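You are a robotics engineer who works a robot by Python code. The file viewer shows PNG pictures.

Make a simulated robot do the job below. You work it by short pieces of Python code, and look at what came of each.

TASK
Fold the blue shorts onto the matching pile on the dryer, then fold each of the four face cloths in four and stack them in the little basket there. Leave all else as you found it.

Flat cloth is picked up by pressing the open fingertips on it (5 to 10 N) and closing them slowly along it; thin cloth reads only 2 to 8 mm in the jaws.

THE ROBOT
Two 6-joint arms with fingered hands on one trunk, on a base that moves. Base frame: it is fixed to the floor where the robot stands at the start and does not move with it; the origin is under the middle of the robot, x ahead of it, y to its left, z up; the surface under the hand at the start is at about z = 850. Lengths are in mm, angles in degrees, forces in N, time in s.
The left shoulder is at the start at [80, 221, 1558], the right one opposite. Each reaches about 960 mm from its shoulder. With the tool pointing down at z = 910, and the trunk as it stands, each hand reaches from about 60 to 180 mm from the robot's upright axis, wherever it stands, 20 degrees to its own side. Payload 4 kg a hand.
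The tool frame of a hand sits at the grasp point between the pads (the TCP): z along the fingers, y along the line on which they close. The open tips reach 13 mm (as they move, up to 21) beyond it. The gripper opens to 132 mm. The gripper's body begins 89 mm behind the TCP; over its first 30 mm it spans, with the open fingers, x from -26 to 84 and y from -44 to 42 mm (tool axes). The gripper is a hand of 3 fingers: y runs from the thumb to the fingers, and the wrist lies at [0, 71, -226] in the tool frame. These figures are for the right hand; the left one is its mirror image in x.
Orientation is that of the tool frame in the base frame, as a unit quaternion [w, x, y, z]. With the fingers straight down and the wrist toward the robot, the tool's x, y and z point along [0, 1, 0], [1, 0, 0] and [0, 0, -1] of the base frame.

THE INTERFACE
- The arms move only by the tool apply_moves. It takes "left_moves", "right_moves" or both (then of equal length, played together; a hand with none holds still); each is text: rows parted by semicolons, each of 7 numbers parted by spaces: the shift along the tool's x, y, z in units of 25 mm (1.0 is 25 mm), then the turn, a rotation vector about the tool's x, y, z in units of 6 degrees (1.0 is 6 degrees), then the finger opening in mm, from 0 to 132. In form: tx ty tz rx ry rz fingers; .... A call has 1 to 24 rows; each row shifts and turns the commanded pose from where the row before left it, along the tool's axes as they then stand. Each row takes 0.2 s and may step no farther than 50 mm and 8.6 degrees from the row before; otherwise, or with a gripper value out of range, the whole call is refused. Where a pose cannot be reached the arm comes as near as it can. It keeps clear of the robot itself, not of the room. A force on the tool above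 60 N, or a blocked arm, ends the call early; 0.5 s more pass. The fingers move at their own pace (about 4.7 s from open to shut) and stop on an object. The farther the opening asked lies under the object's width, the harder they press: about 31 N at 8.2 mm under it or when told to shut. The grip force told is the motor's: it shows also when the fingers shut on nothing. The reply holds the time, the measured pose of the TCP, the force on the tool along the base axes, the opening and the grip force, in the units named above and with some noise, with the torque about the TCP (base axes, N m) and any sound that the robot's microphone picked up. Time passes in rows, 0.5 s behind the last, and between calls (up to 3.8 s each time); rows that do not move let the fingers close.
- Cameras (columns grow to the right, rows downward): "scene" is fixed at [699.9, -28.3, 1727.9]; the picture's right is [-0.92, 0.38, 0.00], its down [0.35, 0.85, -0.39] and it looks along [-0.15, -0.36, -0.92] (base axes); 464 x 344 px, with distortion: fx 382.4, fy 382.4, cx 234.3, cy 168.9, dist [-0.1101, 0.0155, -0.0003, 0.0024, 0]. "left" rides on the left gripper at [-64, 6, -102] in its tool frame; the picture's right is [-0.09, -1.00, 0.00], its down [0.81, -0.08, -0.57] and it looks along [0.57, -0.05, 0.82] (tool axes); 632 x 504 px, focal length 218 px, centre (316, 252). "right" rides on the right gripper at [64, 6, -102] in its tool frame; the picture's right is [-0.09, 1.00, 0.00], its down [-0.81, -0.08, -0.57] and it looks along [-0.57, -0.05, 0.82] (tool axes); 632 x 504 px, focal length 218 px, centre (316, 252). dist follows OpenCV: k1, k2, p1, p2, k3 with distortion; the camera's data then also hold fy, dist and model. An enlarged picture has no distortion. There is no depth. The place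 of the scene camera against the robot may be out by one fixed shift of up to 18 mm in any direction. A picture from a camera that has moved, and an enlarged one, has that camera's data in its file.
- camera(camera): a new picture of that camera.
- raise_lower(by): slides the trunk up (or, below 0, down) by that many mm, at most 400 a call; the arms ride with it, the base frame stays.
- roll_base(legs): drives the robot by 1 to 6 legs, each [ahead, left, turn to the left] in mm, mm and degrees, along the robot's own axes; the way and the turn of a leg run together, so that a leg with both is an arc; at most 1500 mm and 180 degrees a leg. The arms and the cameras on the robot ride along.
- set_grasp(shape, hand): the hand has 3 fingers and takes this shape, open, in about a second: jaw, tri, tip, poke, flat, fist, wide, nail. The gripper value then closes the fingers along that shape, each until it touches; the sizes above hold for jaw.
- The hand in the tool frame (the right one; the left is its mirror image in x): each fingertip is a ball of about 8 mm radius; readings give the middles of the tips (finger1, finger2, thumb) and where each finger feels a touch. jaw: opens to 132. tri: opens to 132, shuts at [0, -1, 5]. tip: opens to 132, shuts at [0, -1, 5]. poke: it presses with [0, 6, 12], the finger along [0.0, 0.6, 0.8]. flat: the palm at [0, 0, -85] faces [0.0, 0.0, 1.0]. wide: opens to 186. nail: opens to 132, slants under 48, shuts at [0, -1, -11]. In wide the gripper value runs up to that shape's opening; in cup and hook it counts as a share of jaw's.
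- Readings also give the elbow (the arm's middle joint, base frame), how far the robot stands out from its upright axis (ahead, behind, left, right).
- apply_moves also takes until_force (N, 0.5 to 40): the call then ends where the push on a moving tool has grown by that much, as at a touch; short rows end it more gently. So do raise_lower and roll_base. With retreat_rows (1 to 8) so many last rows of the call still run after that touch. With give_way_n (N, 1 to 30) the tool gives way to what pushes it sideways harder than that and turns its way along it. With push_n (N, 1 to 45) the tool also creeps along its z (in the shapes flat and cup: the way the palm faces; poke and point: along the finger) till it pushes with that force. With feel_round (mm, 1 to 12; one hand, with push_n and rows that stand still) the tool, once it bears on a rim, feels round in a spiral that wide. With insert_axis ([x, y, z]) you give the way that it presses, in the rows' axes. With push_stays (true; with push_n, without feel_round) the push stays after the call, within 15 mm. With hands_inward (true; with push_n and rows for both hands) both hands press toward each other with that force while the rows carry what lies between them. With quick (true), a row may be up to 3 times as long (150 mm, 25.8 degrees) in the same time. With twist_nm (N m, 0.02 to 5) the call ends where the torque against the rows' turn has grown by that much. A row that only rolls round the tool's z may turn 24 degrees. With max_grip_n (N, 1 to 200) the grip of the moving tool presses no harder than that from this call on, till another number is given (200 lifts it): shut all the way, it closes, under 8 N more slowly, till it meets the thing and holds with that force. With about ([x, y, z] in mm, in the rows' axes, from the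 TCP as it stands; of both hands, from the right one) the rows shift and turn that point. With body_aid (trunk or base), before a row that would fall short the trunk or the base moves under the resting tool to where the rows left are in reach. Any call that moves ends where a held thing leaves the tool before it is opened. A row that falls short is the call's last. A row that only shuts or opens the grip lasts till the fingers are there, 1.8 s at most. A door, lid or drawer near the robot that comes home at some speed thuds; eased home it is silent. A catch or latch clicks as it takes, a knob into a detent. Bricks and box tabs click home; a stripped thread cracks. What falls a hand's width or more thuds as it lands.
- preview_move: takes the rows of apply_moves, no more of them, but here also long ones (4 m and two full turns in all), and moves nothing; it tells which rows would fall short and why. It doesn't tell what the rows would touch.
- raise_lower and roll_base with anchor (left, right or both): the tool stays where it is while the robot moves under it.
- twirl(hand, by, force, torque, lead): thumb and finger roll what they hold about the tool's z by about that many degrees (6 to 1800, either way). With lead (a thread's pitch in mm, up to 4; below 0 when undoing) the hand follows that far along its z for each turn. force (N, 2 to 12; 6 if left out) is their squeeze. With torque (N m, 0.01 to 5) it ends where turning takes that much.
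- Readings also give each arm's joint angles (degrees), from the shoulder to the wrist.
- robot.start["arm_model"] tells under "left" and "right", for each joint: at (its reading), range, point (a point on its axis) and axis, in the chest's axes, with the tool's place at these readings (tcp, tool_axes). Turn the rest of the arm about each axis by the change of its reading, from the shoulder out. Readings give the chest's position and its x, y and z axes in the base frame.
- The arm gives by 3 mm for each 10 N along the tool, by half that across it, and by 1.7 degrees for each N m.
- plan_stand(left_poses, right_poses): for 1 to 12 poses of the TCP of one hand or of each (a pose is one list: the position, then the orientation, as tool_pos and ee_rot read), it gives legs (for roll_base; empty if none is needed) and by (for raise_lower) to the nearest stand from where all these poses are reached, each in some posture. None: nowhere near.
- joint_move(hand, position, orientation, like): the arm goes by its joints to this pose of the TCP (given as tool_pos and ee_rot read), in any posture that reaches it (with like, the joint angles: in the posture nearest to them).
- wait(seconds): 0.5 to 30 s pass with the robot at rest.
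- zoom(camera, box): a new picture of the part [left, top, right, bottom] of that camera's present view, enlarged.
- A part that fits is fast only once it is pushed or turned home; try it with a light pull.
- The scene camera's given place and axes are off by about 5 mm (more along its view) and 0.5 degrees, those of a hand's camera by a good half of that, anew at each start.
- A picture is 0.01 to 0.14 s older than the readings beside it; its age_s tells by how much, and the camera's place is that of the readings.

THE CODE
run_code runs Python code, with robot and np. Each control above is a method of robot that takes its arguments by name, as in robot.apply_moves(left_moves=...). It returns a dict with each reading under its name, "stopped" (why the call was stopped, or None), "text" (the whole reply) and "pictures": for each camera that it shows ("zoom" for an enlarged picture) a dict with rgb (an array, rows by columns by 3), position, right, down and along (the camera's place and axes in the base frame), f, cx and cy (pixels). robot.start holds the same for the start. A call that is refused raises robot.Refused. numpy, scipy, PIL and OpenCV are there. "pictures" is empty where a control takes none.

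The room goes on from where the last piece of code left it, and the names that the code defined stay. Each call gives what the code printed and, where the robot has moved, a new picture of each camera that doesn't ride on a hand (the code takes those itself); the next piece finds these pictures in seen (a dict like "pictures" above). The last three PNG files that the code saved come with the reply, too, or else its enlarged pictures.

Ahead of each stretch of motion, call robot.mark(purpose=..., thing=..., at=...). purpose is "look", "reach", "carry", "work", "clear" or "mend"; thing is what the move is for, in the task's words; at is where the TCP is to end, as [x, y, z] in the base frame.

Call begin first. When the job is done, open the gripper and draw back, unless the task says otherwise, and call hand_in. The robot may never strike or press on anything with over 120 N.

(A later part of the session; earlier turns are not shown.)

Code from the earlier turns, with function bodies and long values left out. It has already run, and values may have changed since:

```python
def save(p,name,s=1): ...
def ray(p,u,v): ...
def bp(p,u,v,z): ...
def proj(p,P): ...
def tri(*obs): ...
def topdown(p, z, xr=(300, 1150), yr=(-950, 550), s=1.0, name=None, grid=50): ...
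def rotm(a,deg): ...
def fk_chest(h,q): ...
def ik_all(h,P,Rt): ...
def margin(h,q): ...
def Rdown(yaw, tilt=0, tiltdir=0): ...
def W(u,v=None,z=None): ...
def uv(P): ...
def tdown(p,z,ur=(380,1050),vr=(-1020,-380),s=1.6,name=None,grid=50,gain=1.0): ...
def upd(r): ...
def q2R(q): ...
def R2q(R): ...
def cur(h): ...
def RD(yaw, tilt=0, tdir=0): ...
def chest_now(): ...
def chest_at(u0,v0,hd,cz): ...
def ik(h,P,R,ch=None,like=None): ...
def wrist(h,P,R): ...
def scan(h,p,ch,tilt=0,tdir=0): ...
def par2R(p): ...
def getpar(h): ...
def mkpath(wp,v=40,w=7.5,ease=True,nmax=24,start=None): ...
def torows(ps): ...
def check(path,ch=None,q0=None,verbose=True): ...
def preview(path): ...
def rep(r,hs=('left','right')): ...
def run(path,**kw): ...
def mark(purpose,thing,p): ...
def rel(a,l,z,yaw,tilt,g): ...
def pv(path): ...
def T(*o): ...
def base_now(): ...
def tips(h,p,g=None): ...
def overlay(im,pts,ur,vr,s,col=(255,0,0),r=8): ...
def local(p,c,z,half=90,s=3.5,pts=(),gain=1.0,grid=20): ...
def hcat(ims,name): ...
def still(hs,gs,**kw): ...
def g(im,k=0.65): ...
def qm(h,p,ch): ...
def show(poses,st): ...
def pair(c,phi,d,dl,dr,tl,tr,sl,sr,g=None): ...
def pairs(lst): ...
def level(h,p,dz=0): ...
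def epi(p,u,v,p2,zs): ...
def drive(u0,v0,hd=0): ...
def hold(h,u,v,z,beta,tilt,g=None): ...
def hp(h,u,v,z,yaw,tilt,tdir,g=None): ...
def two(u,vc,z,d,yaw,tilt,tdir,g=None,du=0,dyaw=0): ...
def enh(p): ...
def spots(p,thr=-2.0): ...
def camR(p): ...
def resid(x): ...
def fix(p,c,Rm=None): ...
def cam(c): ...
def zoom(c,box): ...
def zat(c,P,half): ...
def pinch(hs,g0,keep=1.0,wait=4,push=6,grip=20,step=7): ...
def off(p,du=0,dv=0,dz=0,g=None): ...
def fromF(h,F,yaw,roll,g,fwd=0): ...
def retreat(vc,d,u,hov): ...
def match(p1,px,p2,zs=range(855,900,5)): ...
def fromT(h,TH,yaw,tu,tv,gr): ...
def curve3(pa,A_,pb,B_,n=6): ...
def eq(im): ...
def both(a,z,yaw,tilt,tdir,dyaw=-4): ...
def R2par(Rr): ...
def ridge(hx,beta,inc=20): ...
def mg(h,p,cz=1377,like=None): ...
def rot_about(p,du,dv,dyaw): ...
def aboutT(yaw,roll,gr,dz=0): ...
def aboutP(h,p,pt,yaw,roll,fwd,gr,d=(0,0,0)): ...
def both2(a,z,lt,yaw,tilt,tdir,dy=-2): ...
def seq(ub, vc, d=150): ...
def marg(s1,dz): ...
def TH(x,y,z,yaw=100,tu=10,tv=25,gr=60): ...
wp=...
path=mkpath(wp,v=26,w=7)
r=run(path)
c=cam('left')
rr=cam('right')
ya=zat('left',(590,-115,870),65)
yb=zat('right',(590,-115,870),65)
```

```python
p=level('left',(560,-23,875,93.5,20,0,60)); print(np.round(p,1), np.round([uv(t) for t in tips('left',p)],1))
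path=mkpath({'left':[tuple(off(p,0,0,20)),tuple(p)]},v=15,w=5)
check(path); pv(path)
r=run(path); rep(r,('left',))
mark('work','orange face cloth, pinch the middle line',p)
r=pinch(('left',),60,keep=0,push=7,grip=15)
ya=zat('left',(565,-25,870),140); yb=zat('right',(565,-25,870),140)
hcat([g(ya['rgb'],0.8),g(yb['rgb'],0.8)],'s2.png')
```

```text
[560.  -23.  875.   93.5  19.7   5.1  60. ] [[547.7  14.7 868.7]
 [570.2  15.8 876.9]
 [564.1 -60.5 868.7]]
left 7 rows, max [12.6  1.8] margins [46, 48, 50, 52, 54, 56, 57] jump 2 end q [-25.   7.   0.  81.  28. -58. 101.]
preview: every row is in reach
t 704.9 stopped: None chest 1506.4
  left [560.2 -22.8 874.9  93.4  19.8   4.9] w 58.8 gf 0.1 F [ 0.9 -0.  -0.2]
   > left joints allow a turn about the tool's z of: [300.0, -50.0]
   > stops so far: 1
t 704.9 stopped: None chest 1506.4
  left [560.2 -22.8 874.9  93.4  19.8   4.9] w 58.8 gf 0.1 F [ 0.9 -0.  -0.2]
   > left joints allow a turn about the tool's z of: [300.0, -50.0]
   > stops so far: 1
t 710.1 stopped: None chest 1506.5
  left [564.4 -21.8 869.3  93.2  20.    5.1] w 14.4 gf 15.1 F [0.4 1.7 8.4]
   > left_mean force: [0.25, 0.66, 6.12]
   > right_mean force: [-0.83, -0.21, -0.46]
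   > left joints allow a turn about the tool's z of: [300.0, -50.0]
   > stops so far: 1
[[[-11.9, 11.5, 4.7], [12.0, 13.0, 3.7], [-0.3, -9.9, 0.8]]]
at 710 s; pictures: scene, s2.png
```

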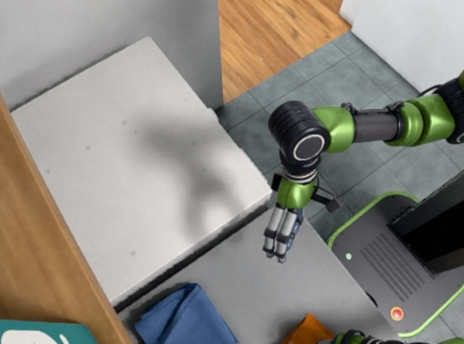

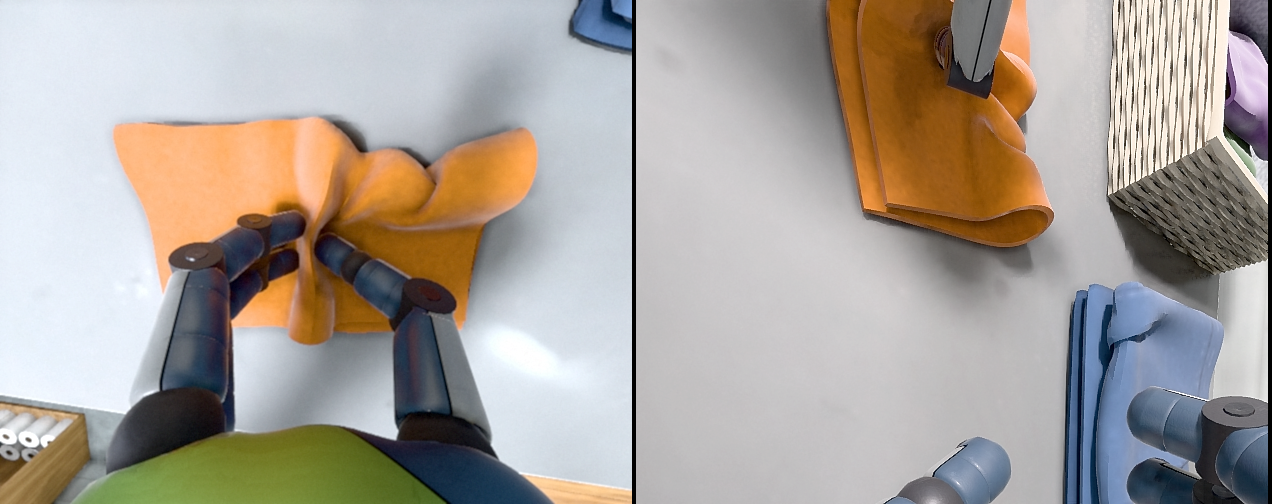

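```python
wp={'left':[(564,-22,900,93,20,4,0),(572,-28,970,92,24,0,0),(600,-45,1045,90,30,-5,0)]}
path=mkpath(wp,v=18,w=5)
check(path); pv(path)
mark('work','orange face cloth, second fold',wp['left'][-1])
r=run(path); rep(r,('left',))
ya=zat('left',(600,-45,990),110); yb=zat('right',(600,-45,985),110)
hcat([g(ya['rgb'],0.8),g(yb['rgb'],0.8)],'s2.png')
c=cam('left'); rr=cam('right')
hcat([g(c['rgb'],0.9),g(rr['rgb'],0.9)],'s1.png')
```

```text
left 13 rows, max [16.4  1.6] margins [57, 55, 52, 50, 49, 48, 47, 46, 45, 45, 44, 44, 44] jump 3 end q [-22.   9.   0. 103.  34. -71. 101.]
preview: every row is in reach
t 713.2 stopped: None chest 1506.4
  left [ 600.5  -44.7 1039.8   90.2   29.5   -4.8] w 12.4 gf 14.7 F [ 1.4 -0.6 -0.8]
   > left joints allow a turn about the tool's z of: [70.0, -50.0]
   > stops so far: 1
t 713.2 stopped: None chest 1506.4
  left [ 600.5  -44.7 1039.8   90.2   29.5   -4.8] w 12.4 gf 14.7 F [ 1.4 -0.6 -0.8]
   > left joints allow a turn about the tool's z of: [70.0, -50.0]
   > stops so far: 1
at 714 s; pictures: scene, s2.png, s1.png
```

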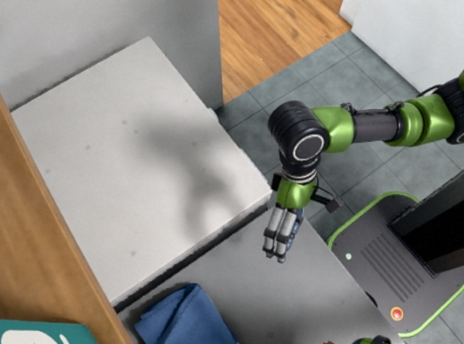

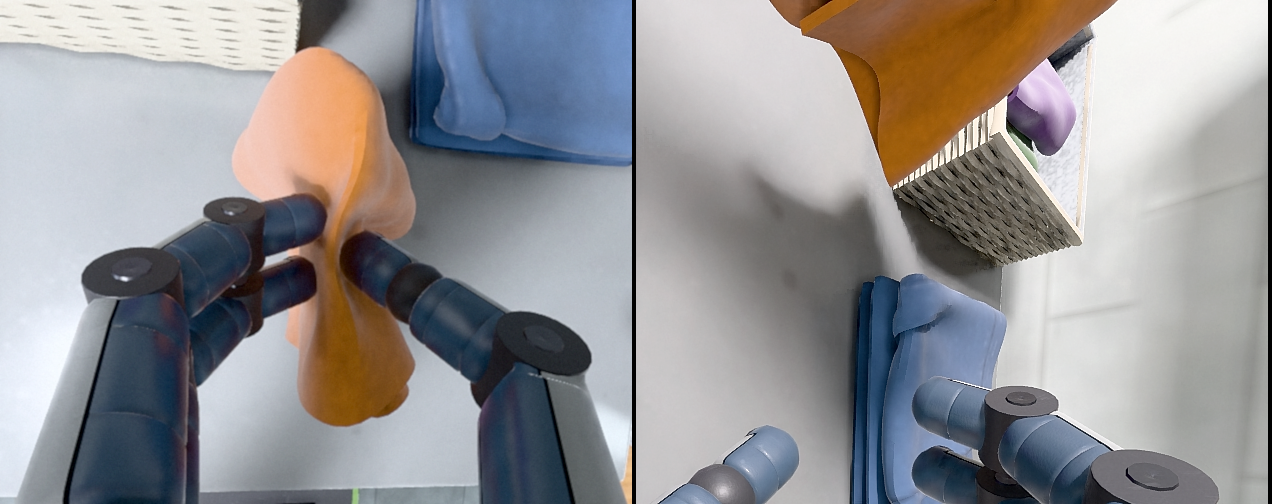

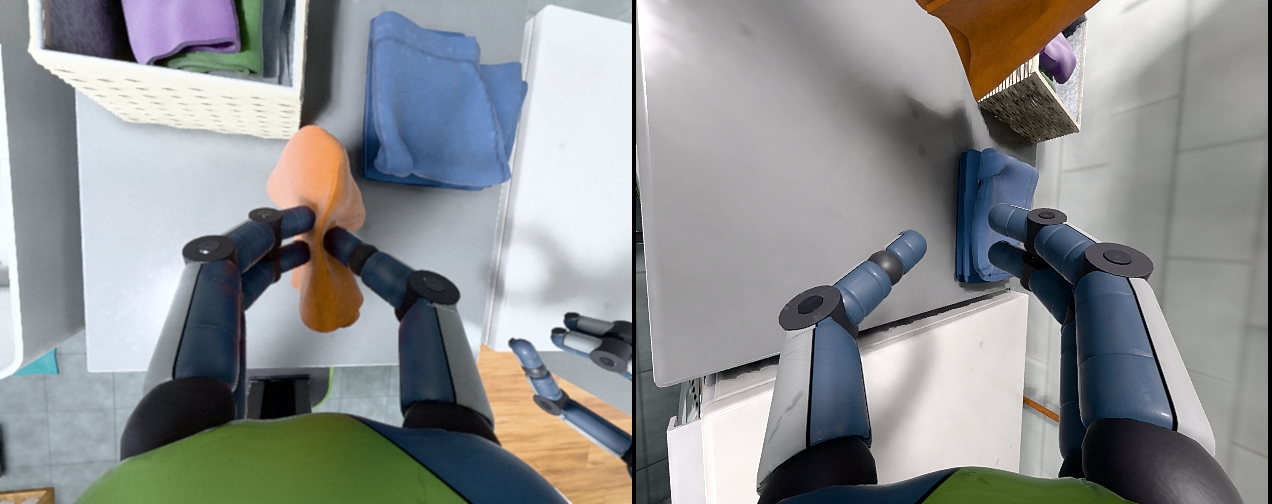

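```python
c0,Rc0=chest_now()
entry=[(700,-92,1045,90,34,-10,0),(815,-88,1040,90,30,-18,0),(828,-68,1030,90,29,-21,0),(828,-40,1010,90,28,-24,0),(830,0,992,90,27,-27,0),(830,45,980,90,27,-28,0),(830,85,972,90,27,-22,0),(830,108,958,90,27,-12,0)]
rp=(590,-275,1030,-55,40,38,34)
for dz in (0,-40,-80,-127):
    print(dz,marg([(e,rp) for e in entry],dz))
for e in entry:
    R=par2R(np.array(e,float)); wr=W(*e[:3])+R@np.array([0,71,-226]); print(np.round(uv(wr)))
```

```text
0 {'left': [54, 33, -99, -99, -99, -99, -99, -99], 'right': [0, 0, 0, 0, 0, 0, 0, 0]}
-40 {'left': [50, 44, 33, 24, -99, -99, -99, 16], 'right': [-2, -2, -2, -2, -2, -2, -2, -2]}
-80 {'left': [45, 51, 43, 38, 29, 23, 29, 36], 'right': [-4, -4, -4, -4, -4, -4, -4, -4]}
-127 {'left': [40, 47, 47, 45, 42, 39, 37, 38], 'right': [-5, -5, -5, -5, -5, -5, -5, -5]}
[ 578.   15. 1218.]
[ 710.   46. 1204.]
[ 727.   76. 1189.]
[ 732.  113. 1163.]
[ 739.  162. 1139.]
[ 739.  210. 1124.]
[ 736.  232. 1132.]
[ 732.  223. 1140.]
at 714 s; pictures: none, as the robot has not moved
```

```python
def view(h,p,P):
    R=par2R(np.array(p,float)); s=1 if h=='right' else -1
    cp=W(*p[:3])+R@np.array([64*s,6,-102]); d=R.T@(W(*P)-cp)
    rt=np.array([-0.09,s*1.0,0]); dn=np.array([-0.81*s,-0.08,-0.57]); al=np.array([-0.57*s,-0.05,0.82])
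    return int(316+218*(d@rt)/(d@al)),int(252+218*(d@dn)/(d@al))
for rp in [(520,-260,1010,20,40,34,34),(540,-270,1020,10,52,20,34),(540,-270,1020,20,55,25,34),(560,-270,1020,-10,55,15,34),(560,-270,1020,-30,55,15,34),(600,-270,1025,-60,45,15,34),(610,-270,1025,-90,38,22,34)]:
    print(rp,[marg([(entry[0],rp)],dz)['right'][0] for dz in (0,-115)],view('right',rp,(830,75,940)),view('right',rp,(830,-30,950)))
```

```text
(520, -260, 1010, 20, 40, 34, 34) [3, -14] (420, 42) (422, 104)
(540, -270, 1020, 10, 52, 20, 34) [15, -4] (385, -77) (390, 21)
(540, -270, 1020, 20, 55, 25, 34) [21, 1] (382, -22) (380, 59)
(560, -270, 1020, -10, 55, 15, 34) [16, -1] (291, -154) (332, -34)
(560, -270, 1020, -30, 55, 15, 34) [15, 0] (207, -110) (275, -27)
(600, -270, 1025, -60, 45, 15, 34) [14, 3] (116, -23) (193, 0)
(610, -270, 1025, -90, 38, 22, 34) [21, 15] (143, 107) (182, 83)
at 714 s; pictures: none, as the robot has not moved
```

```python
wp={'left':[(635,-62,1045,90,32,-7,0),(670,-78,1046,90,33,-9,0),(700,-90,1046,90,34,-11,0)],
    'right':[(545,-272,1018,-10,52,20,34),(585,-278,1025,-55,48,16,34),(610,-275,1028,-90,38,22,34)]}
path=mkpath(wp,v=20,w=7.5)
check(path); pv(path)
mark('carry','orange face cloth into the basket',(830,105,958))
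r=run(path); rep(r)
r=robot.raise_lower(by=-115,anchor='both'); rep(r)
ya=zat('left',(790,0,950),190); yb=zat('right',(770,-10,960),170)
hcat([g(ya['rgb'],0.8),g(yb['rgb'],0.8)],'s2.png')
c=cam('left'); rr=cam('right')
hcat([g(c['rgb'],0.9),g(rr['rgb'],0.9)],'s1.png')
```

```text
left 18 rows, max [10.   0.9] margins [44, 45, 46, 47, 48, 49, 49, 50, 50, 50, 51, 51, 52, 53, 53, 54, 54, 54] jump 2 end q [-21.  22.   0.  81.  43. -60.  90.]
right 18 rows, max [7.3 7. ] margins [3, 5, 8, 10, 11, 10, 10, 10, 10, 11, 12, 13, 15, 16, 17, 19, 20, 20] jump 7 end q [ 26.   6.   0.  95.  71. -94.  61.]
preview: every row is in reach
t 718.3 stopped: None chest 1506.4
  left [ 699.3  -90.6 1046.5   89.9   34.1  -11.2] w 12.0 gf 14.9 F [ 1.3 -0.5 -1.7]
  right [ 609.7 -276.1 1028.1  -90.2   38.2   22. ] w 34.2 gf 0.1 F [-0.7 -0.1 -0.6]
   > left joints allow a turn about the tool's z of: [290.0, -60.0]
   > right joints allow a turn about the tool's z of: [100.0, -50.0]
   > stops so far: 1
t 718.3 stopped: None chest 1506.4
  left [ 699.3  -90.6 1046.5   89.9   34.1  -11.2] w 12.0 gf 14.9 F [ 1.3 -0.5 -1.7]
  right [ 609.7 -276.1 1028.1  -90.2   38.2   22. ] w 34.2 gf 0.1 F [-0.7 -0.1 -0.6]
   > left joints allow a turn about the tool's z of: [290.0, -60.0]
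   > right joints allow a turn about the tool's z of: [100.0, -50.0]
   > stops so far: 1
t 720.7 stopped: None chest 1391.5
  left [ 699.2  -90.4 1047.2   89.9   34.2  -11.1] w 12.0 gf 14.8 F [ 0.9 -0.2 -0.9]
  right [ 609.8 -276.2 1028.6  -90.5   38.3   21.7] w 34.2 gf 0.0 F [-0.4 -0.2 -0.3]
   > stops so far: 1
at 721 s; pictures: scene, s2.png, s1.png
```

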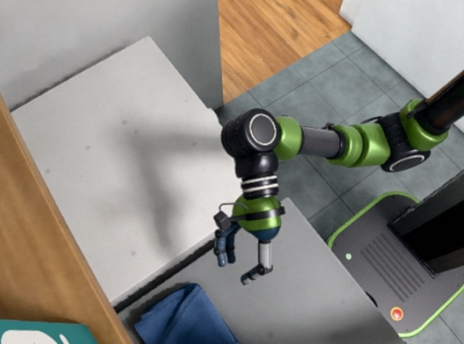

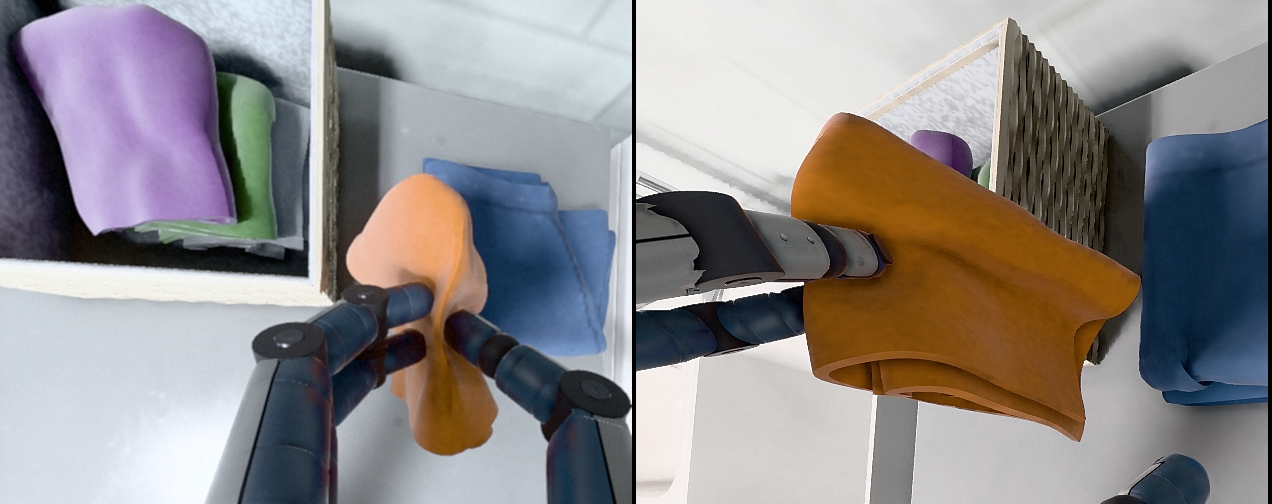

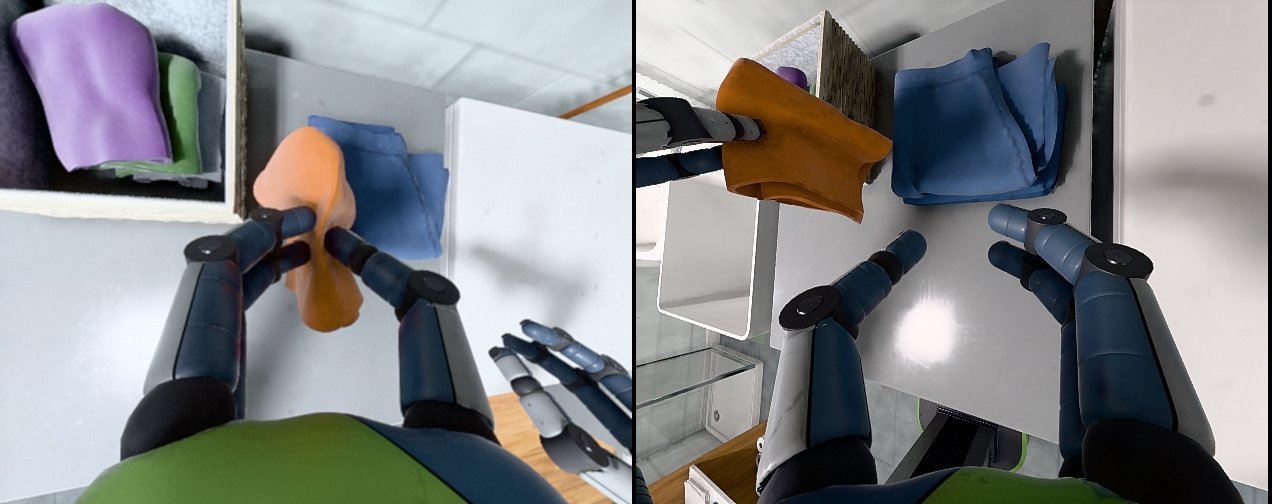

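```python
print('far top',T((ya,425,174),(yb,840-636,114)))
print('near top',T((ya,445,454),(yb,815-636,375)))
print('near bottom right',T((ya,492,445),(yb,1080-636,440)))
print('far bottom right',T((ya,487,290),(yb,1140-636,278)))
print('rim far right',T((ya,322,0),(yb,1005-636,20)))
print('rim',[np.round(uv(bp(ya,x,y,950))[:2]).tolist() for x,y in [(318,20),(317,150),(320,275),(150,268),(10,262)]])
print('purple',[np.round(uv(bp(ya,x,y,z))).tolist() for x,y,z in [(235,218,929),(212,55,927),(95,235,905),(15,40,905),(120,7,940),(275,238,895),(275,90,900),(305,248,865),(308,110,870)]])
```

```text
far top (array([ 761.8,  -83.6, 1049. ]), [0.2, 0.2])
near top (array([ 649.2,  -93. , 1053.6]), [0.1, 0.1])
near bottom right (array([ 629. , -150.7,  978.8]), [6.5, 6.5])
far bottom right (array([ 734.5, -157. ,  944.7]), [0.8, 0.8])
rim far right (array([929.8, -32.5, 947.9]), [5.5, 5.5])
rim [[907.0, -29.0], [821.0, -29.0], [737.0, -32.0], [735.0, 65.0], [733.0, 130.0]]
purple [[777.0, 27.0, 929.0], [887.0, 43.0, 927.0], [764.0, 123.0, 905.0], [887.0, 165.0, 905.0], [894.0, 86.0, 940.0], [776.0, 10.0, 895.0], [892.0, 10.0, 900.0], [778.0, -8.0, 865.0], [902.0, -10.0, 870.0]]
at 721 s; pictures: none, as the robot has not moved
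```

```python
wp={'left':[(780,-92,1046,90,32,-15,0),(828,-80,1040,90,31,-18,0),(835,-55,1024,90,30,-22,0),(835,-15,1005,90,29,-25,0),(835,25,999,90,28,-26,0)]}
path=mkpath(wp,v=18,w=5)
check(path); pv(path)
r=run(path); rep(r,('left',))
ya=zat('left',(830,30,950),140); yb=zat('right',(830,0,960),130)
hcat([g(ya['rgb'],0.8),g(yb['rgb'],0.7)],'s2.png')
```

```text
left 16 rows, max [17.4  2.3] margins [41, 42, 43, 44, 45, 46, 47, 48, 49, 47, 46, 44, 43, 42, 41, 41] jump 6 end q [ -2.  48.   0.  44.  69. -73.  70.]
preview: every row is in reach
t 725.2 stopped: None chest 1391.6
  left [835.7  24.7 998.3  90.1  27.8 -26.2] w 11.6 gf 14.9 F [ 0.3 -1.  -0.9]
   > left joints allow a turn about the tool's z of: [40.0, -80.0]
   > stops so far: 1
t 725.2 stopped: None chest 1391.6
  left [835.7  24.7 998.3  90.1  27.8 -26.2] w 11.6 gf 14.9 F [ 0.3 -1.  -0.9]
   > left joints allow a turn about the tool's z of: [40.0, -80.0]
   > stops so far: 1
at 725 s; pictures: scene, s2.png
```

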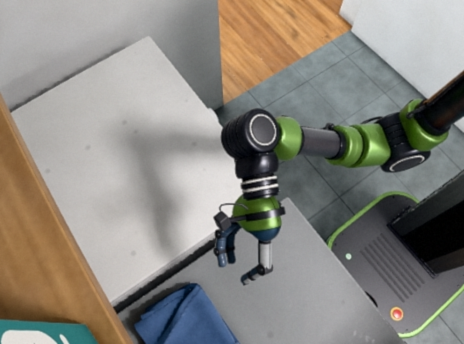

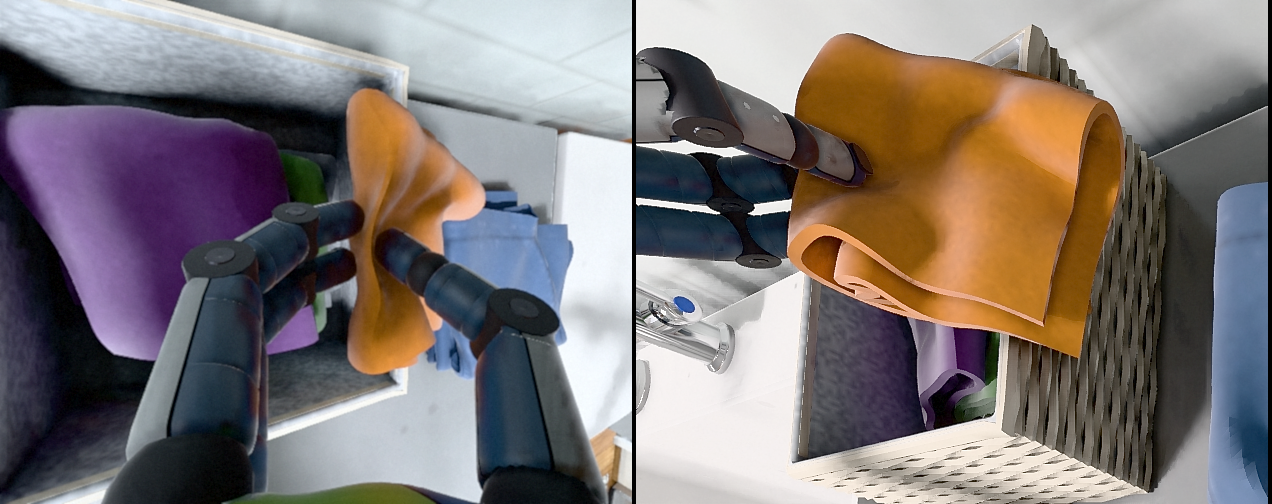

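```python
yb=zoom('right',[130,130,200,190]) if False else zat('right',(778,10,980),50)
yc=zat('right',(790,-15,965),80)
hcat([g(yb['rgb'],0.7),g(yc['rgb'],0.55)],'s2.png')
```

```text
at 725 s; pictures: s2.png
```

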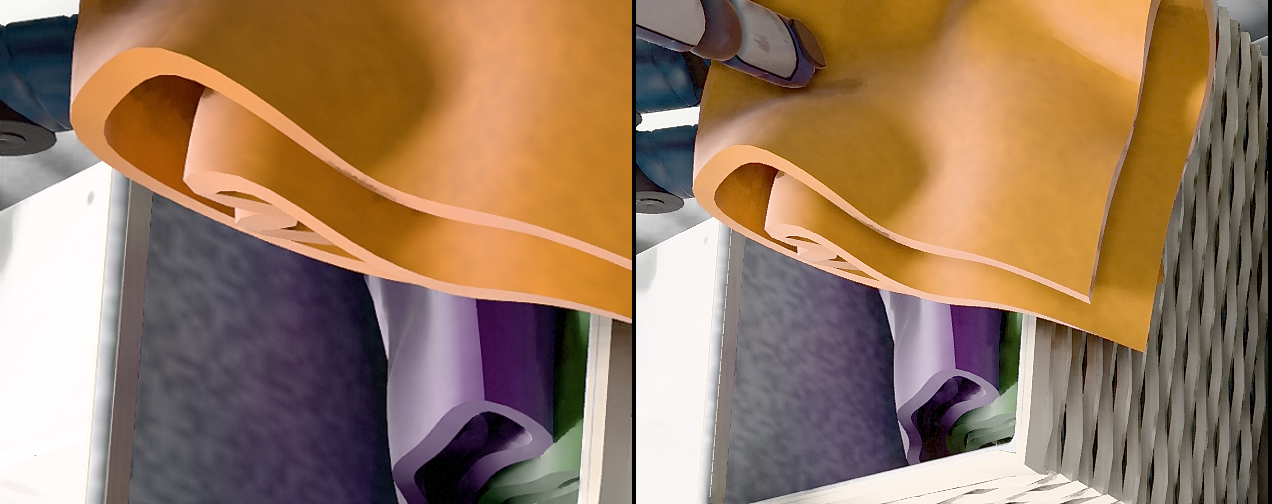

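```python
wp={'left':[(835,62,996,90,28,-26,0),(835,92,986,90,27,-24,0)]}
path=mkpath(wp,v=10,w=5)
check(path); pv(path)
r=run(path); rep(r,('left',))
ya=zat('left',(830,60,940),140); yb=zat('right',(820,40,950),110)
hcat([g(ya['rgb'],0.7),g(yb['rgb'],0.65)],'s2.png')
```

```text
left 9 rows, max [9.6 0.8] margins [41, 40, 40, 39, 38, 38, 37, 37, 37] jump 3 end q [  3.  49.   0.  41.  68. -78.  67.]
preview: every row is in reach
t 727.5 stopped: None chest 1391.6
  left [834.8  91.8 986.6  90.2  27.5 -23.8] w 11.6 gf 15.4 F [ 0.4 -0.7 -2.1]
   > left joints allow a turn about the tool's z of: [40.0, -80.0]
   > stops so far: 1
t 727.5 stopped: None chest 1391.6
  left [834.8  91.8 986.6  90.2  27.5 -23.8] w 11.6 gf 15.4 F [ 0.4 -0.7 -2.1]
   > left joints allow a turn about the tool's z of: [40.0, -80.0]
   > stops so far: 1
at 728 s; pictures: scene, s2.png
```

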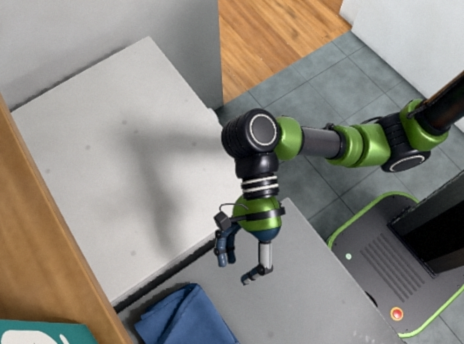

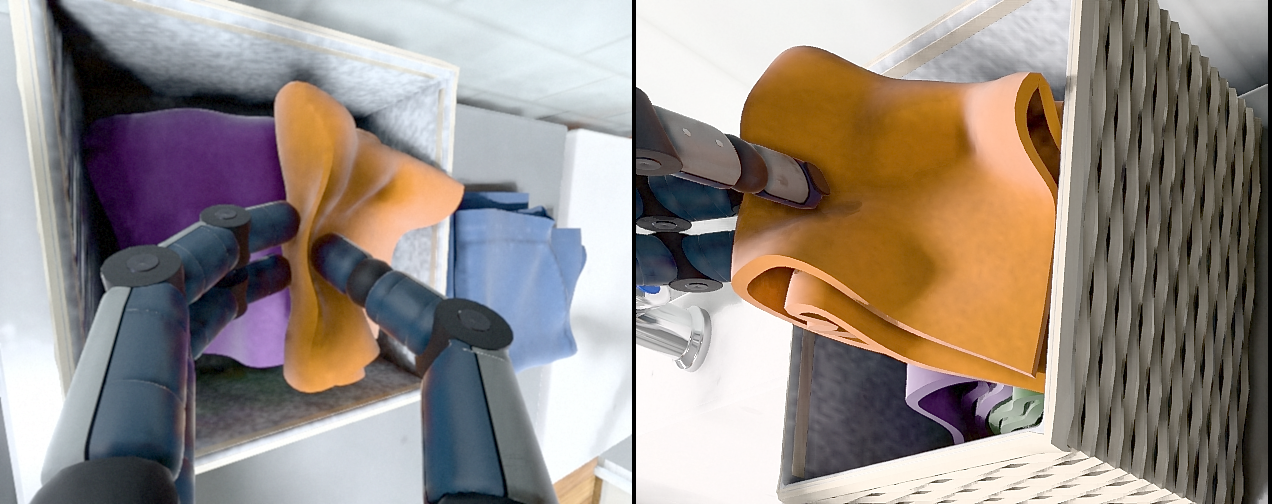

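```python
wp={'left':[(836,110,977,90,27,-20,0),(836,124,963,90,27,-14,0)]}
path=mkpath(wp,v=8,w=4)
check(path); pv(path)
r=run(path); rep(r,('left',))
ya=zat('left',(830,80,940),130); yb=zat('right',(820,70,945),100)
hcat([g(ya['rgb'],0.7),g(yb['rgb'],0.65)],'s2.png')
```

```text
left 8 rows, max [6.5 2. ] margins [37, 37, 37, 37, 37, 38, 38, 38] jump 3 end q [  3.  48.   0.  43.  58. -76.  68.]
preview: every row is in reach
t 729.5 stopped: None chest 1391.6
  left [835.9 124.4 962.6  89.5  26.7 -14.4] w 11.6 gf 15.3 F [ 0.6 -0.4 -0.8]
   > left joints allow a turn about the tool's z of: [40.0, -80.0]
   > stops so far: 1
t 729.5 stopped: None chest 1391.6
  left [835.9 124.4 962.6  89.5  26.7 -14.4] w 11.6 gf 15.3 F [ 0.6 -0.4 -0.8]
   > left joints allow a turn about the tool's z of: [40.0, -80.0]
   > stops so far: 1
at 730 s; pictures: scene, s2.png
```

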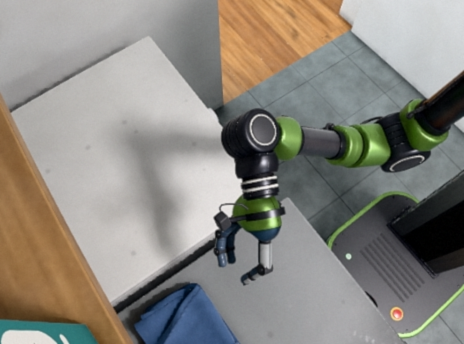

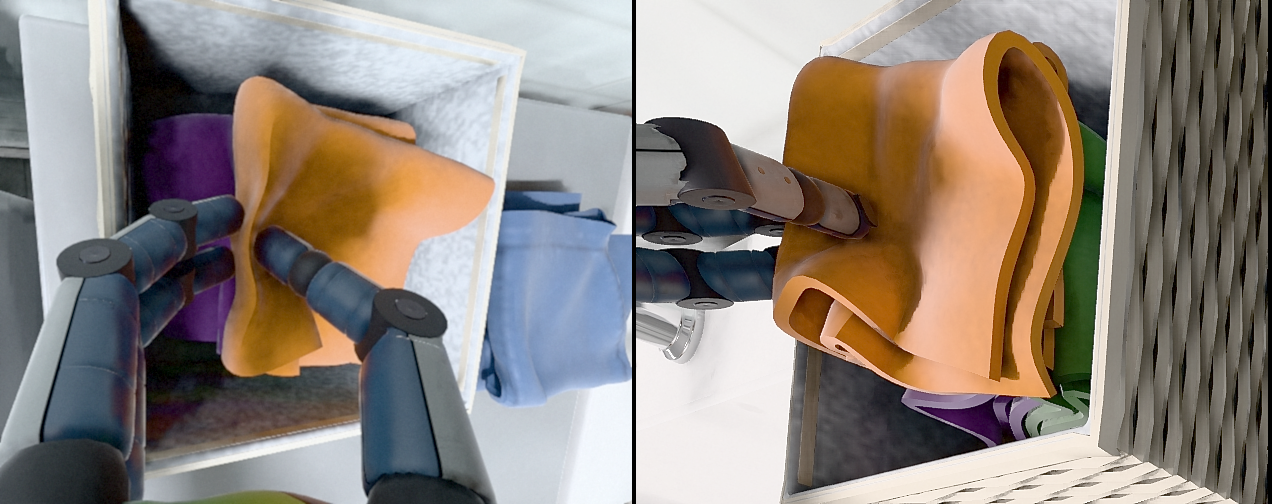

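```python
print('far right top',T((ya,492,182),(yb,1003-636,33)))
print('far right lower',T((ya,413,130),(yb,1045-636,45)))
print('far left',T((ya,255,77),(yb,825-636,58)))
print('near left',T((ya,235,372),(yb,780-636,315)))
print('near right',[np.round(uv(bp(yb,x-636,y,z))).tolist() for x,y,z in [(1002,378,945),(1052,397,935),(1060,325,928)]])
print('rim',[np.round(uv(bp(ya,x,y,950))[:2]).tolist() for x,y in [(515,60),(495,230),(470,400),(105,0),(112,200),(135,470)]])
print('purple left',[np.round(uv(bp(ya,x,y,z))).tolist() for x,y,z in [(150,122,905),(165,335,895)]])
```

```text
far right top (array([866.6,   3.5, 968. ]), [0.2, 0.2])
far right lower (array([894.6,  27.6, 941.1]), [0.2, 0.2])
far left (array([898.3, 124. , 966.9]), [0.8, 0.8])
near left (array([790.2, 130.8, 972.9]), [2.2, 2.2])
near right [[763.0, 33.0, 945.0], [759.0, 19.0, 935.0], [793.0, 29.0, 928.0]]
rim [[932.0, -26.0], [843.0, -29.0], [736.0, -29.0], [922.0, 175.0], [853.0, 176.0], [734.0, 171.0]]
purple left [[895.0, 161.0, 905.0], [775.0, 155.0, 895.0]]
at 730 s; pictures: none, as the robot has not moved
```

```python
wp={'left':[(837,129,956,90,27,-4,0),(837,130,949,90,27,5,0)]}
path=mkpath(wp,v=6,w=4)
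check(path); pv(path)
r=run(path); rep(r,('left',))
mark('clear','orange face cloth',(780,110,1030))
r=still(('left',),[25]*4); rep(r,('left',))
ya=zat('left',(830,85,940),120); yb=zat('right',(820,70,945),100)
hcat([g(ya['rgb'],0.7),g(yb['rgb'],0.65)],'s2.png')
```

```text
left 7 rows, max [2.9 3.7] margins [38, 39, 40, 40, 41, 42, 42] jump 4 end q [ -3.  46.   0.  49.  36. -72.  78.]
preview: every row is in reach
t 731.4 stopped: None chest 1391.6
  left [836.8 130.2 949.8  90.4  27.2   5.1] w 11.6 gf 15.3 F [ 1.5 -0.9  0.4]
   > left joints allow a turn about the tool's z of: [50.0, -70.0]
   > stops so far: 1
t 731.4 stopped: None chest 1391.6
  left [836.8 130.2 949.8  90.4  27.2   5.1] w 11.6 gf 15.3 F [ 1.5 -0.9  0.4]
   > left joints allow a turn about the tool's z of: [50.0, -70.0]
   > stops so far: 1
t 733.3 stopped: None chest 1391.6
  left [836.7 130.4 949.7  90.4  27.2   5.1] w 24.8 gf 0.1 F [ 1.9 -0.4  0.4]
   > left_mean force: [1.66, 0.01, 0.55]
   > right_mean force: [-0.47, -0.31, -0.33]
   > left joints allow a turn about the tool's z of: [50.0, -70.0]
   > stops so far: 1
t 733.3 stopped: None chest 1391.6
  left [836.7 130.4 949.7  90.4  27.2   5.1] w 24.8 gf 0.1 F [ 1.9 -0.4  0.4]
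   > left_mean force: [1.66, 0.01, 0.55]
   > right_mean force: [-0.47, -0.31, -0.33]
   > left joints allow a turn about the tool's z of: [50.0, -70.0]
   > stops so far: 1
at 733 s; pictures: scene, s2.png
```

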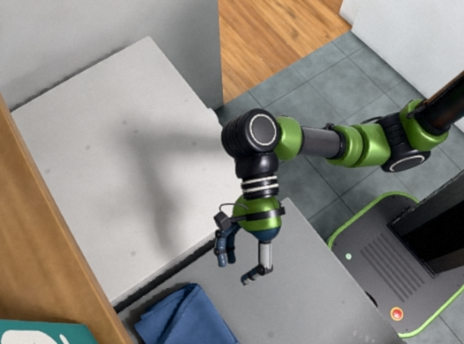

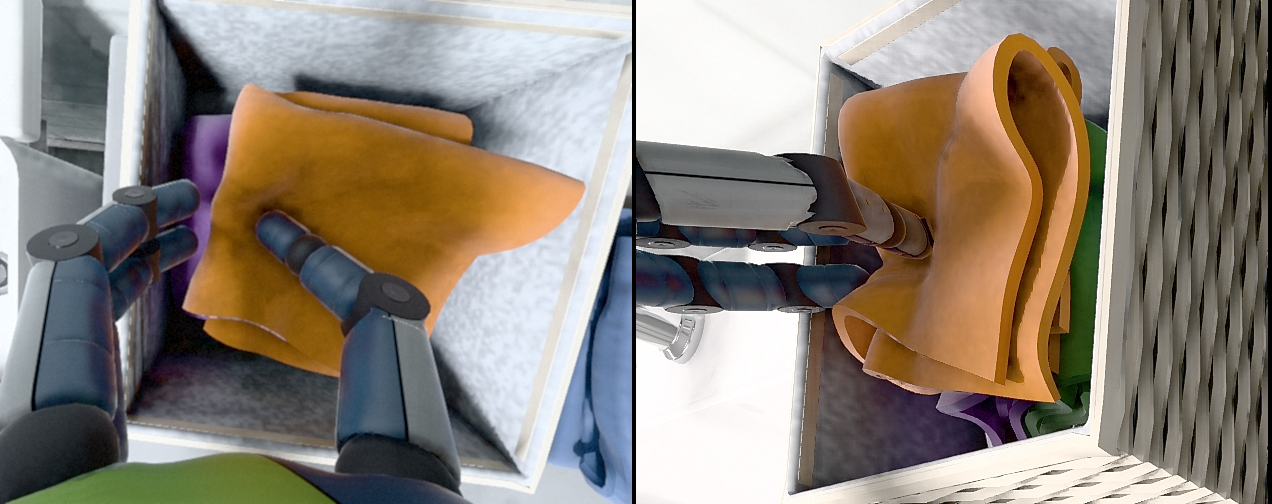

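```python
wp={'left':[(836,135,963,90,27,7,25),(828,132,990,90,27,5,25),(790,95,1030,90,27,0,30)]}
path=mkpath(wp,v=18,w=5)
check(path); pv(path)
r=run(path); rep(r,('left',))
ya=zat('left',(832,75,940),125); yb=zat('right',(820,70,945),100)
hcat([g(ya['rgb'],0.7),g(yb['rgb'],0.65)],'s2.png')
```

```text
left 9 rows, max [15.4  1.4] margins [42, 40, 37, 35, 33, 31, 30, 29, 29] jump 4 end q [ -4.  40.   0.  74.  39. -86.  90.]
preview: every row is in reach
t 735.5 stopped: None chest 1391.6
  left [ 790.4   94.6 1029.3   90.    26.7    0.3] w 28.4 gf 0.1 F [ 1.  -0.3 -1.4]
   > left joints allow a turn about the tool's z of: [60.0, -70.0]
   > stops so far: 1
t 735.5 stopped: None chest 1391.6
  left [ 790.4   94.6 1029.3   90.    26.7    0.3] w 28.4 gf 0.1 F [ 1.  -0.3 -1.4]
   > left joints allow a turn about the tool's z of: [60.0, -70.0]
   > stops so far: 1
at 736 s; pictures: scene, s2.png
```

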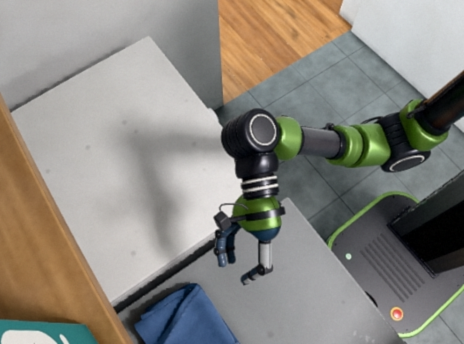

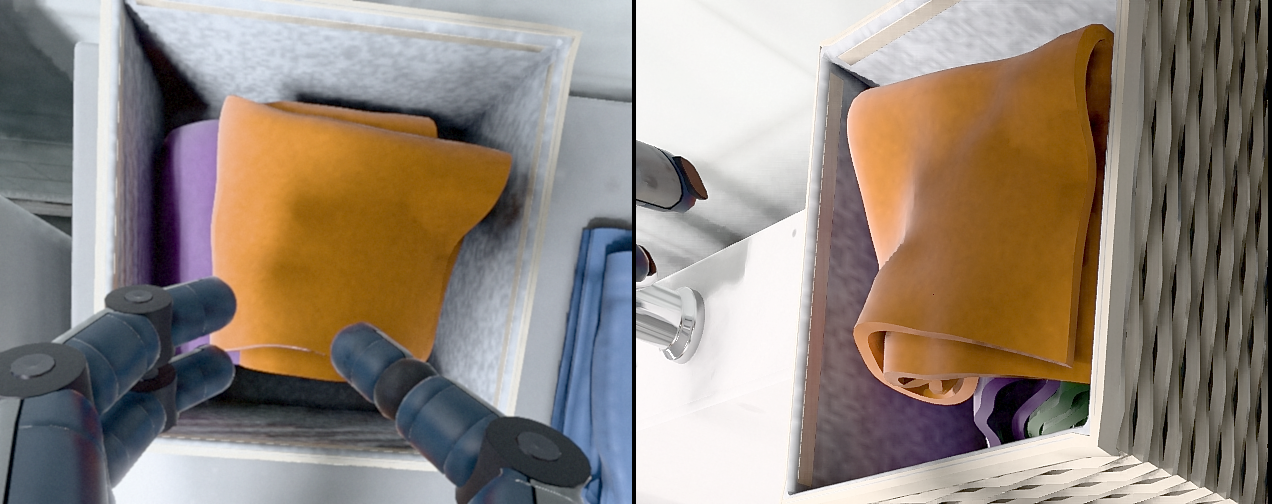

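```python
print('far right top',T((ya,511,157),(yb,1098-636,25)))
print('far left',T((ya,228,97),(yb,853-636,97)))
print('near left top',T((ya,222,348),(yb,860-636,322)))
print('near right',[np.round(uv(bp(yb,x-636,y,z))).tolist() for x,y,z in [(1073,366,935),(1073,366,925),(1088,382,925)]], np.round(uv(bp(ya,430,350,930))))
print('purple left',[np.round(uv(bp(ya,x,y,z))).tolist() for x,y,z in [(165,135,905),(170,345,895)]])
print('rim',[np.round(uv(bp(ya,x,y,950))[:2]).tolist() for x,y in [(578,35),(555,230),(520,450),(108,10),(112,200),(110,440)]])
c=cam('left')
im=tdown(c,945,ur=(700,960),vr=(-60,210),s=2.6,name='s1.png',grid=25)
yc=zat('right',(780,80,930),55)
hcat([g(yc['rgb'],0.55),g(c['rgb'],0.8)],'s2.png')
```

```text
far right top (array([883.8, -12.2, 946.4]), [0.1, 0.1])
far left (array([890.1, 121.8, 958.5]), [0.4, 0.4])
near left top (array([789.1, 114.2, 955.9]), [6.9, 6.9])
near right [[769.0, 7.0, 935.0], [777.0, 24.0, 925.0], [769.0, 14.0, 925.0]] [788.   7. 930.]
purple left [[892.0, 160.0, 905.0], [776.0, 154.0, 895.0]]
rim [[936.0, -32.0], [852.0, -37.0], [742.0, -39.0], [923.0, 176.0], [846.0, 172.0], [732.0, 170.0]]
at 736 s; pictures: s1.png, s2.png
```

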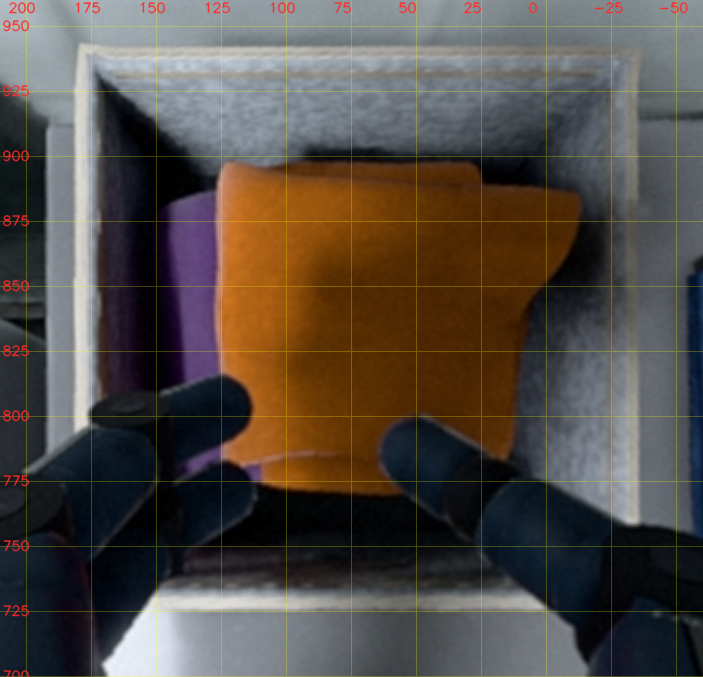

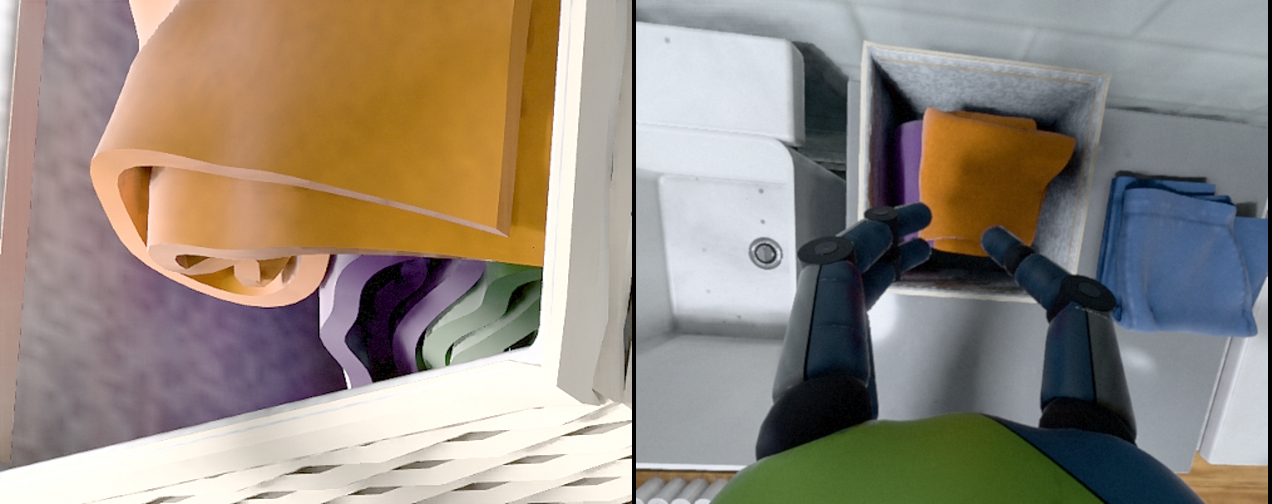

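```python
wp={'left':[(700,115,1058,90,30,-3,55),(600,130,1075,90,36,-8,80)],'right':[(595,-270,1045,-90,38,18,58),(575,-262,1070,-90,38,12,80)]}
path=mkpath(wp,v=26,w=5)
check(path); pv(path)
mark('clear','face cloths in the basket',wp['left'][-1])
r=run(path); rep(r)
c=cam('left'); rr=cam('right')
hcat([g(c['rgb'],0.85),g(rr['rgb'],0.85)],'s1.png')
ya=zat('left',(832,75,930),130); yb=zat('right',(785,-225,890),150)
hcat([g(ya['rgb'],0.7),g(yb['rgb'],0.7)],'s2.png')
yc=zat('left',(785,-225,890),150); yd=zat('right',(832,75,930),130)
hcat([g(yc['rgb'],0.7),g(yd['rgb'],0.7)],'s3.png')
```

```text
left 10 rows, max [24.4  2. ] margins [28, 25, 23, 21, 20, 19, 18, 18, 18, 18] jump 7 end q [  4.  11.   0. 123.  51. -97.  96.]
right 10 rows, max [8.1 1.5] margins [15, 15, 14, 14, 14, 13, 13, 12, 12, 11] jump 2 end q [  22.    8.    0.  125.   64. -103.   88.]
preview: every row is in reach
t 738.1 stopped: None chest 1391.6
  left [ 599.9  130.8 1074.6   89.7   36.    -8.3] w 80.8 gf 0.0 F [ 1.6 -0.4 -1.3]
  right [ 574.9 -261.7 1070.2  -89.8   38.1   12.1] w 79.0 gf 0.0 F [-0.3  0.3 -0.9]
   > left joints allow a turn about the tool's z of: [20.0, -70.0]
   > right joints allow a turn about the tool's z of: [80.0, -10.0]
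   > stops so far: 1
t 738.1 stopped: None chest 1391.6
  left [ 599.9  130.8 1074.6   89.7   36.    -8.3] w 80.8 gf 0.0 F [ 1.6 -0.4 -1.3]
  right [ 574.9 -261.7 1070.2  -89.8   38.1   12.1] w 79.0 gf 0.0 F [-0.3  0.3 -0.9]
   > left joints allow a turn about the tool's z of: [20.0, -70.0]
   > right joints allow a turn about the tool's z of: [80.0, -10.0]
   > stops so far: 1
at 738 s; pictures: scene, s1.png, s2.png, s3.png
```

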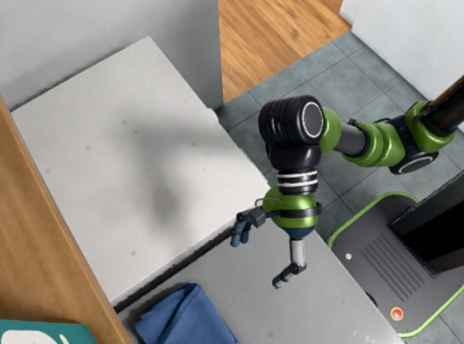

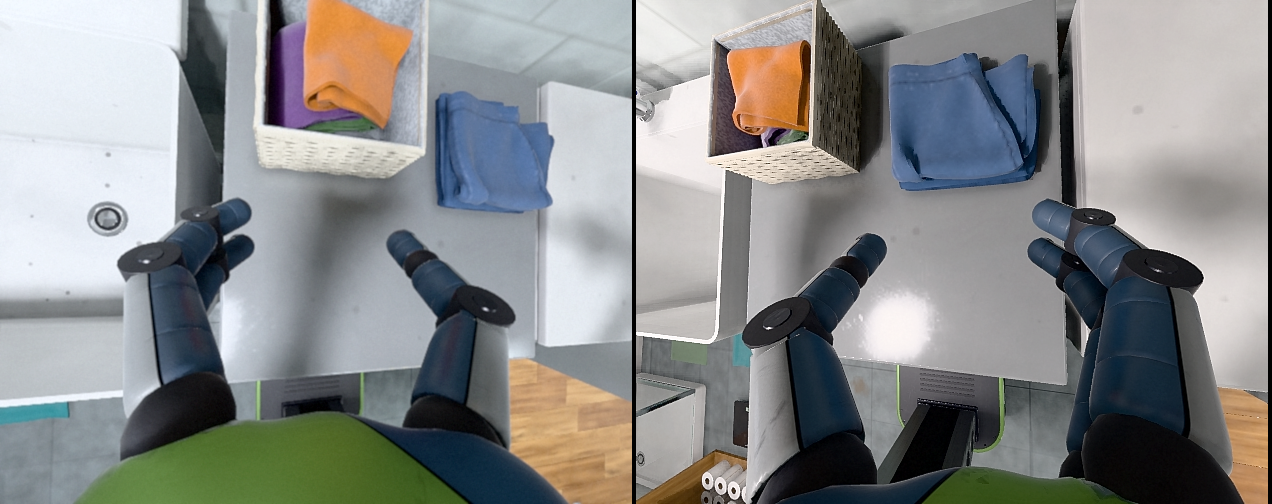

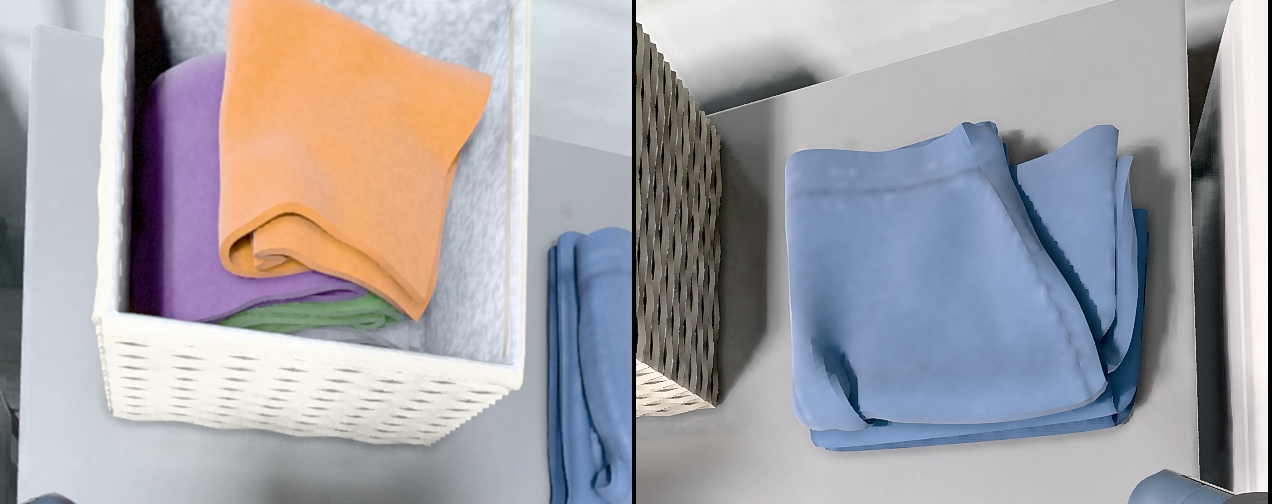

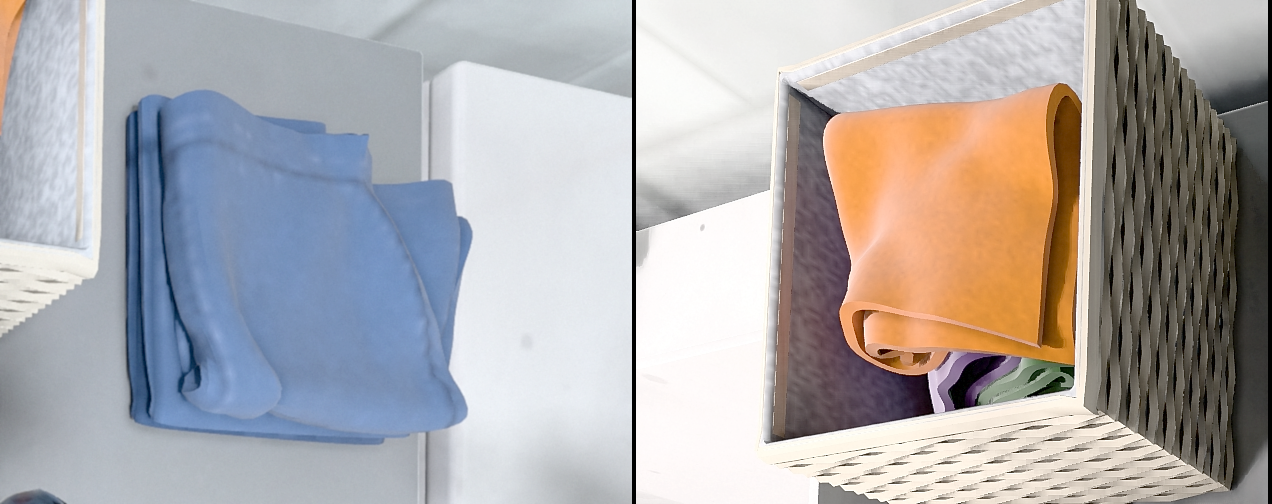

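```python
print('corner',T((ya,431,289),(yd,1042-636,346)),'far right',T((ya,491,77),(yd,1062-636,83)),'arch',T((ya,290,203),(yd,848-636,298)))
robot.wait(seconds=3)
ya2=zat('left',(832,75,930),130); yd2=zat('right',(832,75,930),130)
def mask(p):
    x=p['rgb'].astype(int); return (x[...,0]-x[...,2]>60)&(x[...,0]>x[...,1]+20)
for p,q in ((ya,ya2),(yd,yd2)):
    m1,m2=mask(p),mask(q); print(m1.sum(),m2.sum(),(m1^m2).sum(),np.round(np.argwhere(m1).mean(0)-np.argwhere(m2).mean(0),2))
hcat([g(ya2['rgb'],0.8),g(yd2['rgb'],0.8)],'s2.png')
```

```text
corner (array([774. ,  13.2, 933.8]), [3.0, 3.0]) far right (array([883.7, -11.9, 946.9]), [0.4, 0.4]) arch (array([789.3,  96.4, 960.4]), [1.3, 1.3])
61762 61768 416 [ 0.64 -0.31]
60895 61888 1463 [-0.77 -1.07]
at 741 s; pictures: scene, s2.png
```

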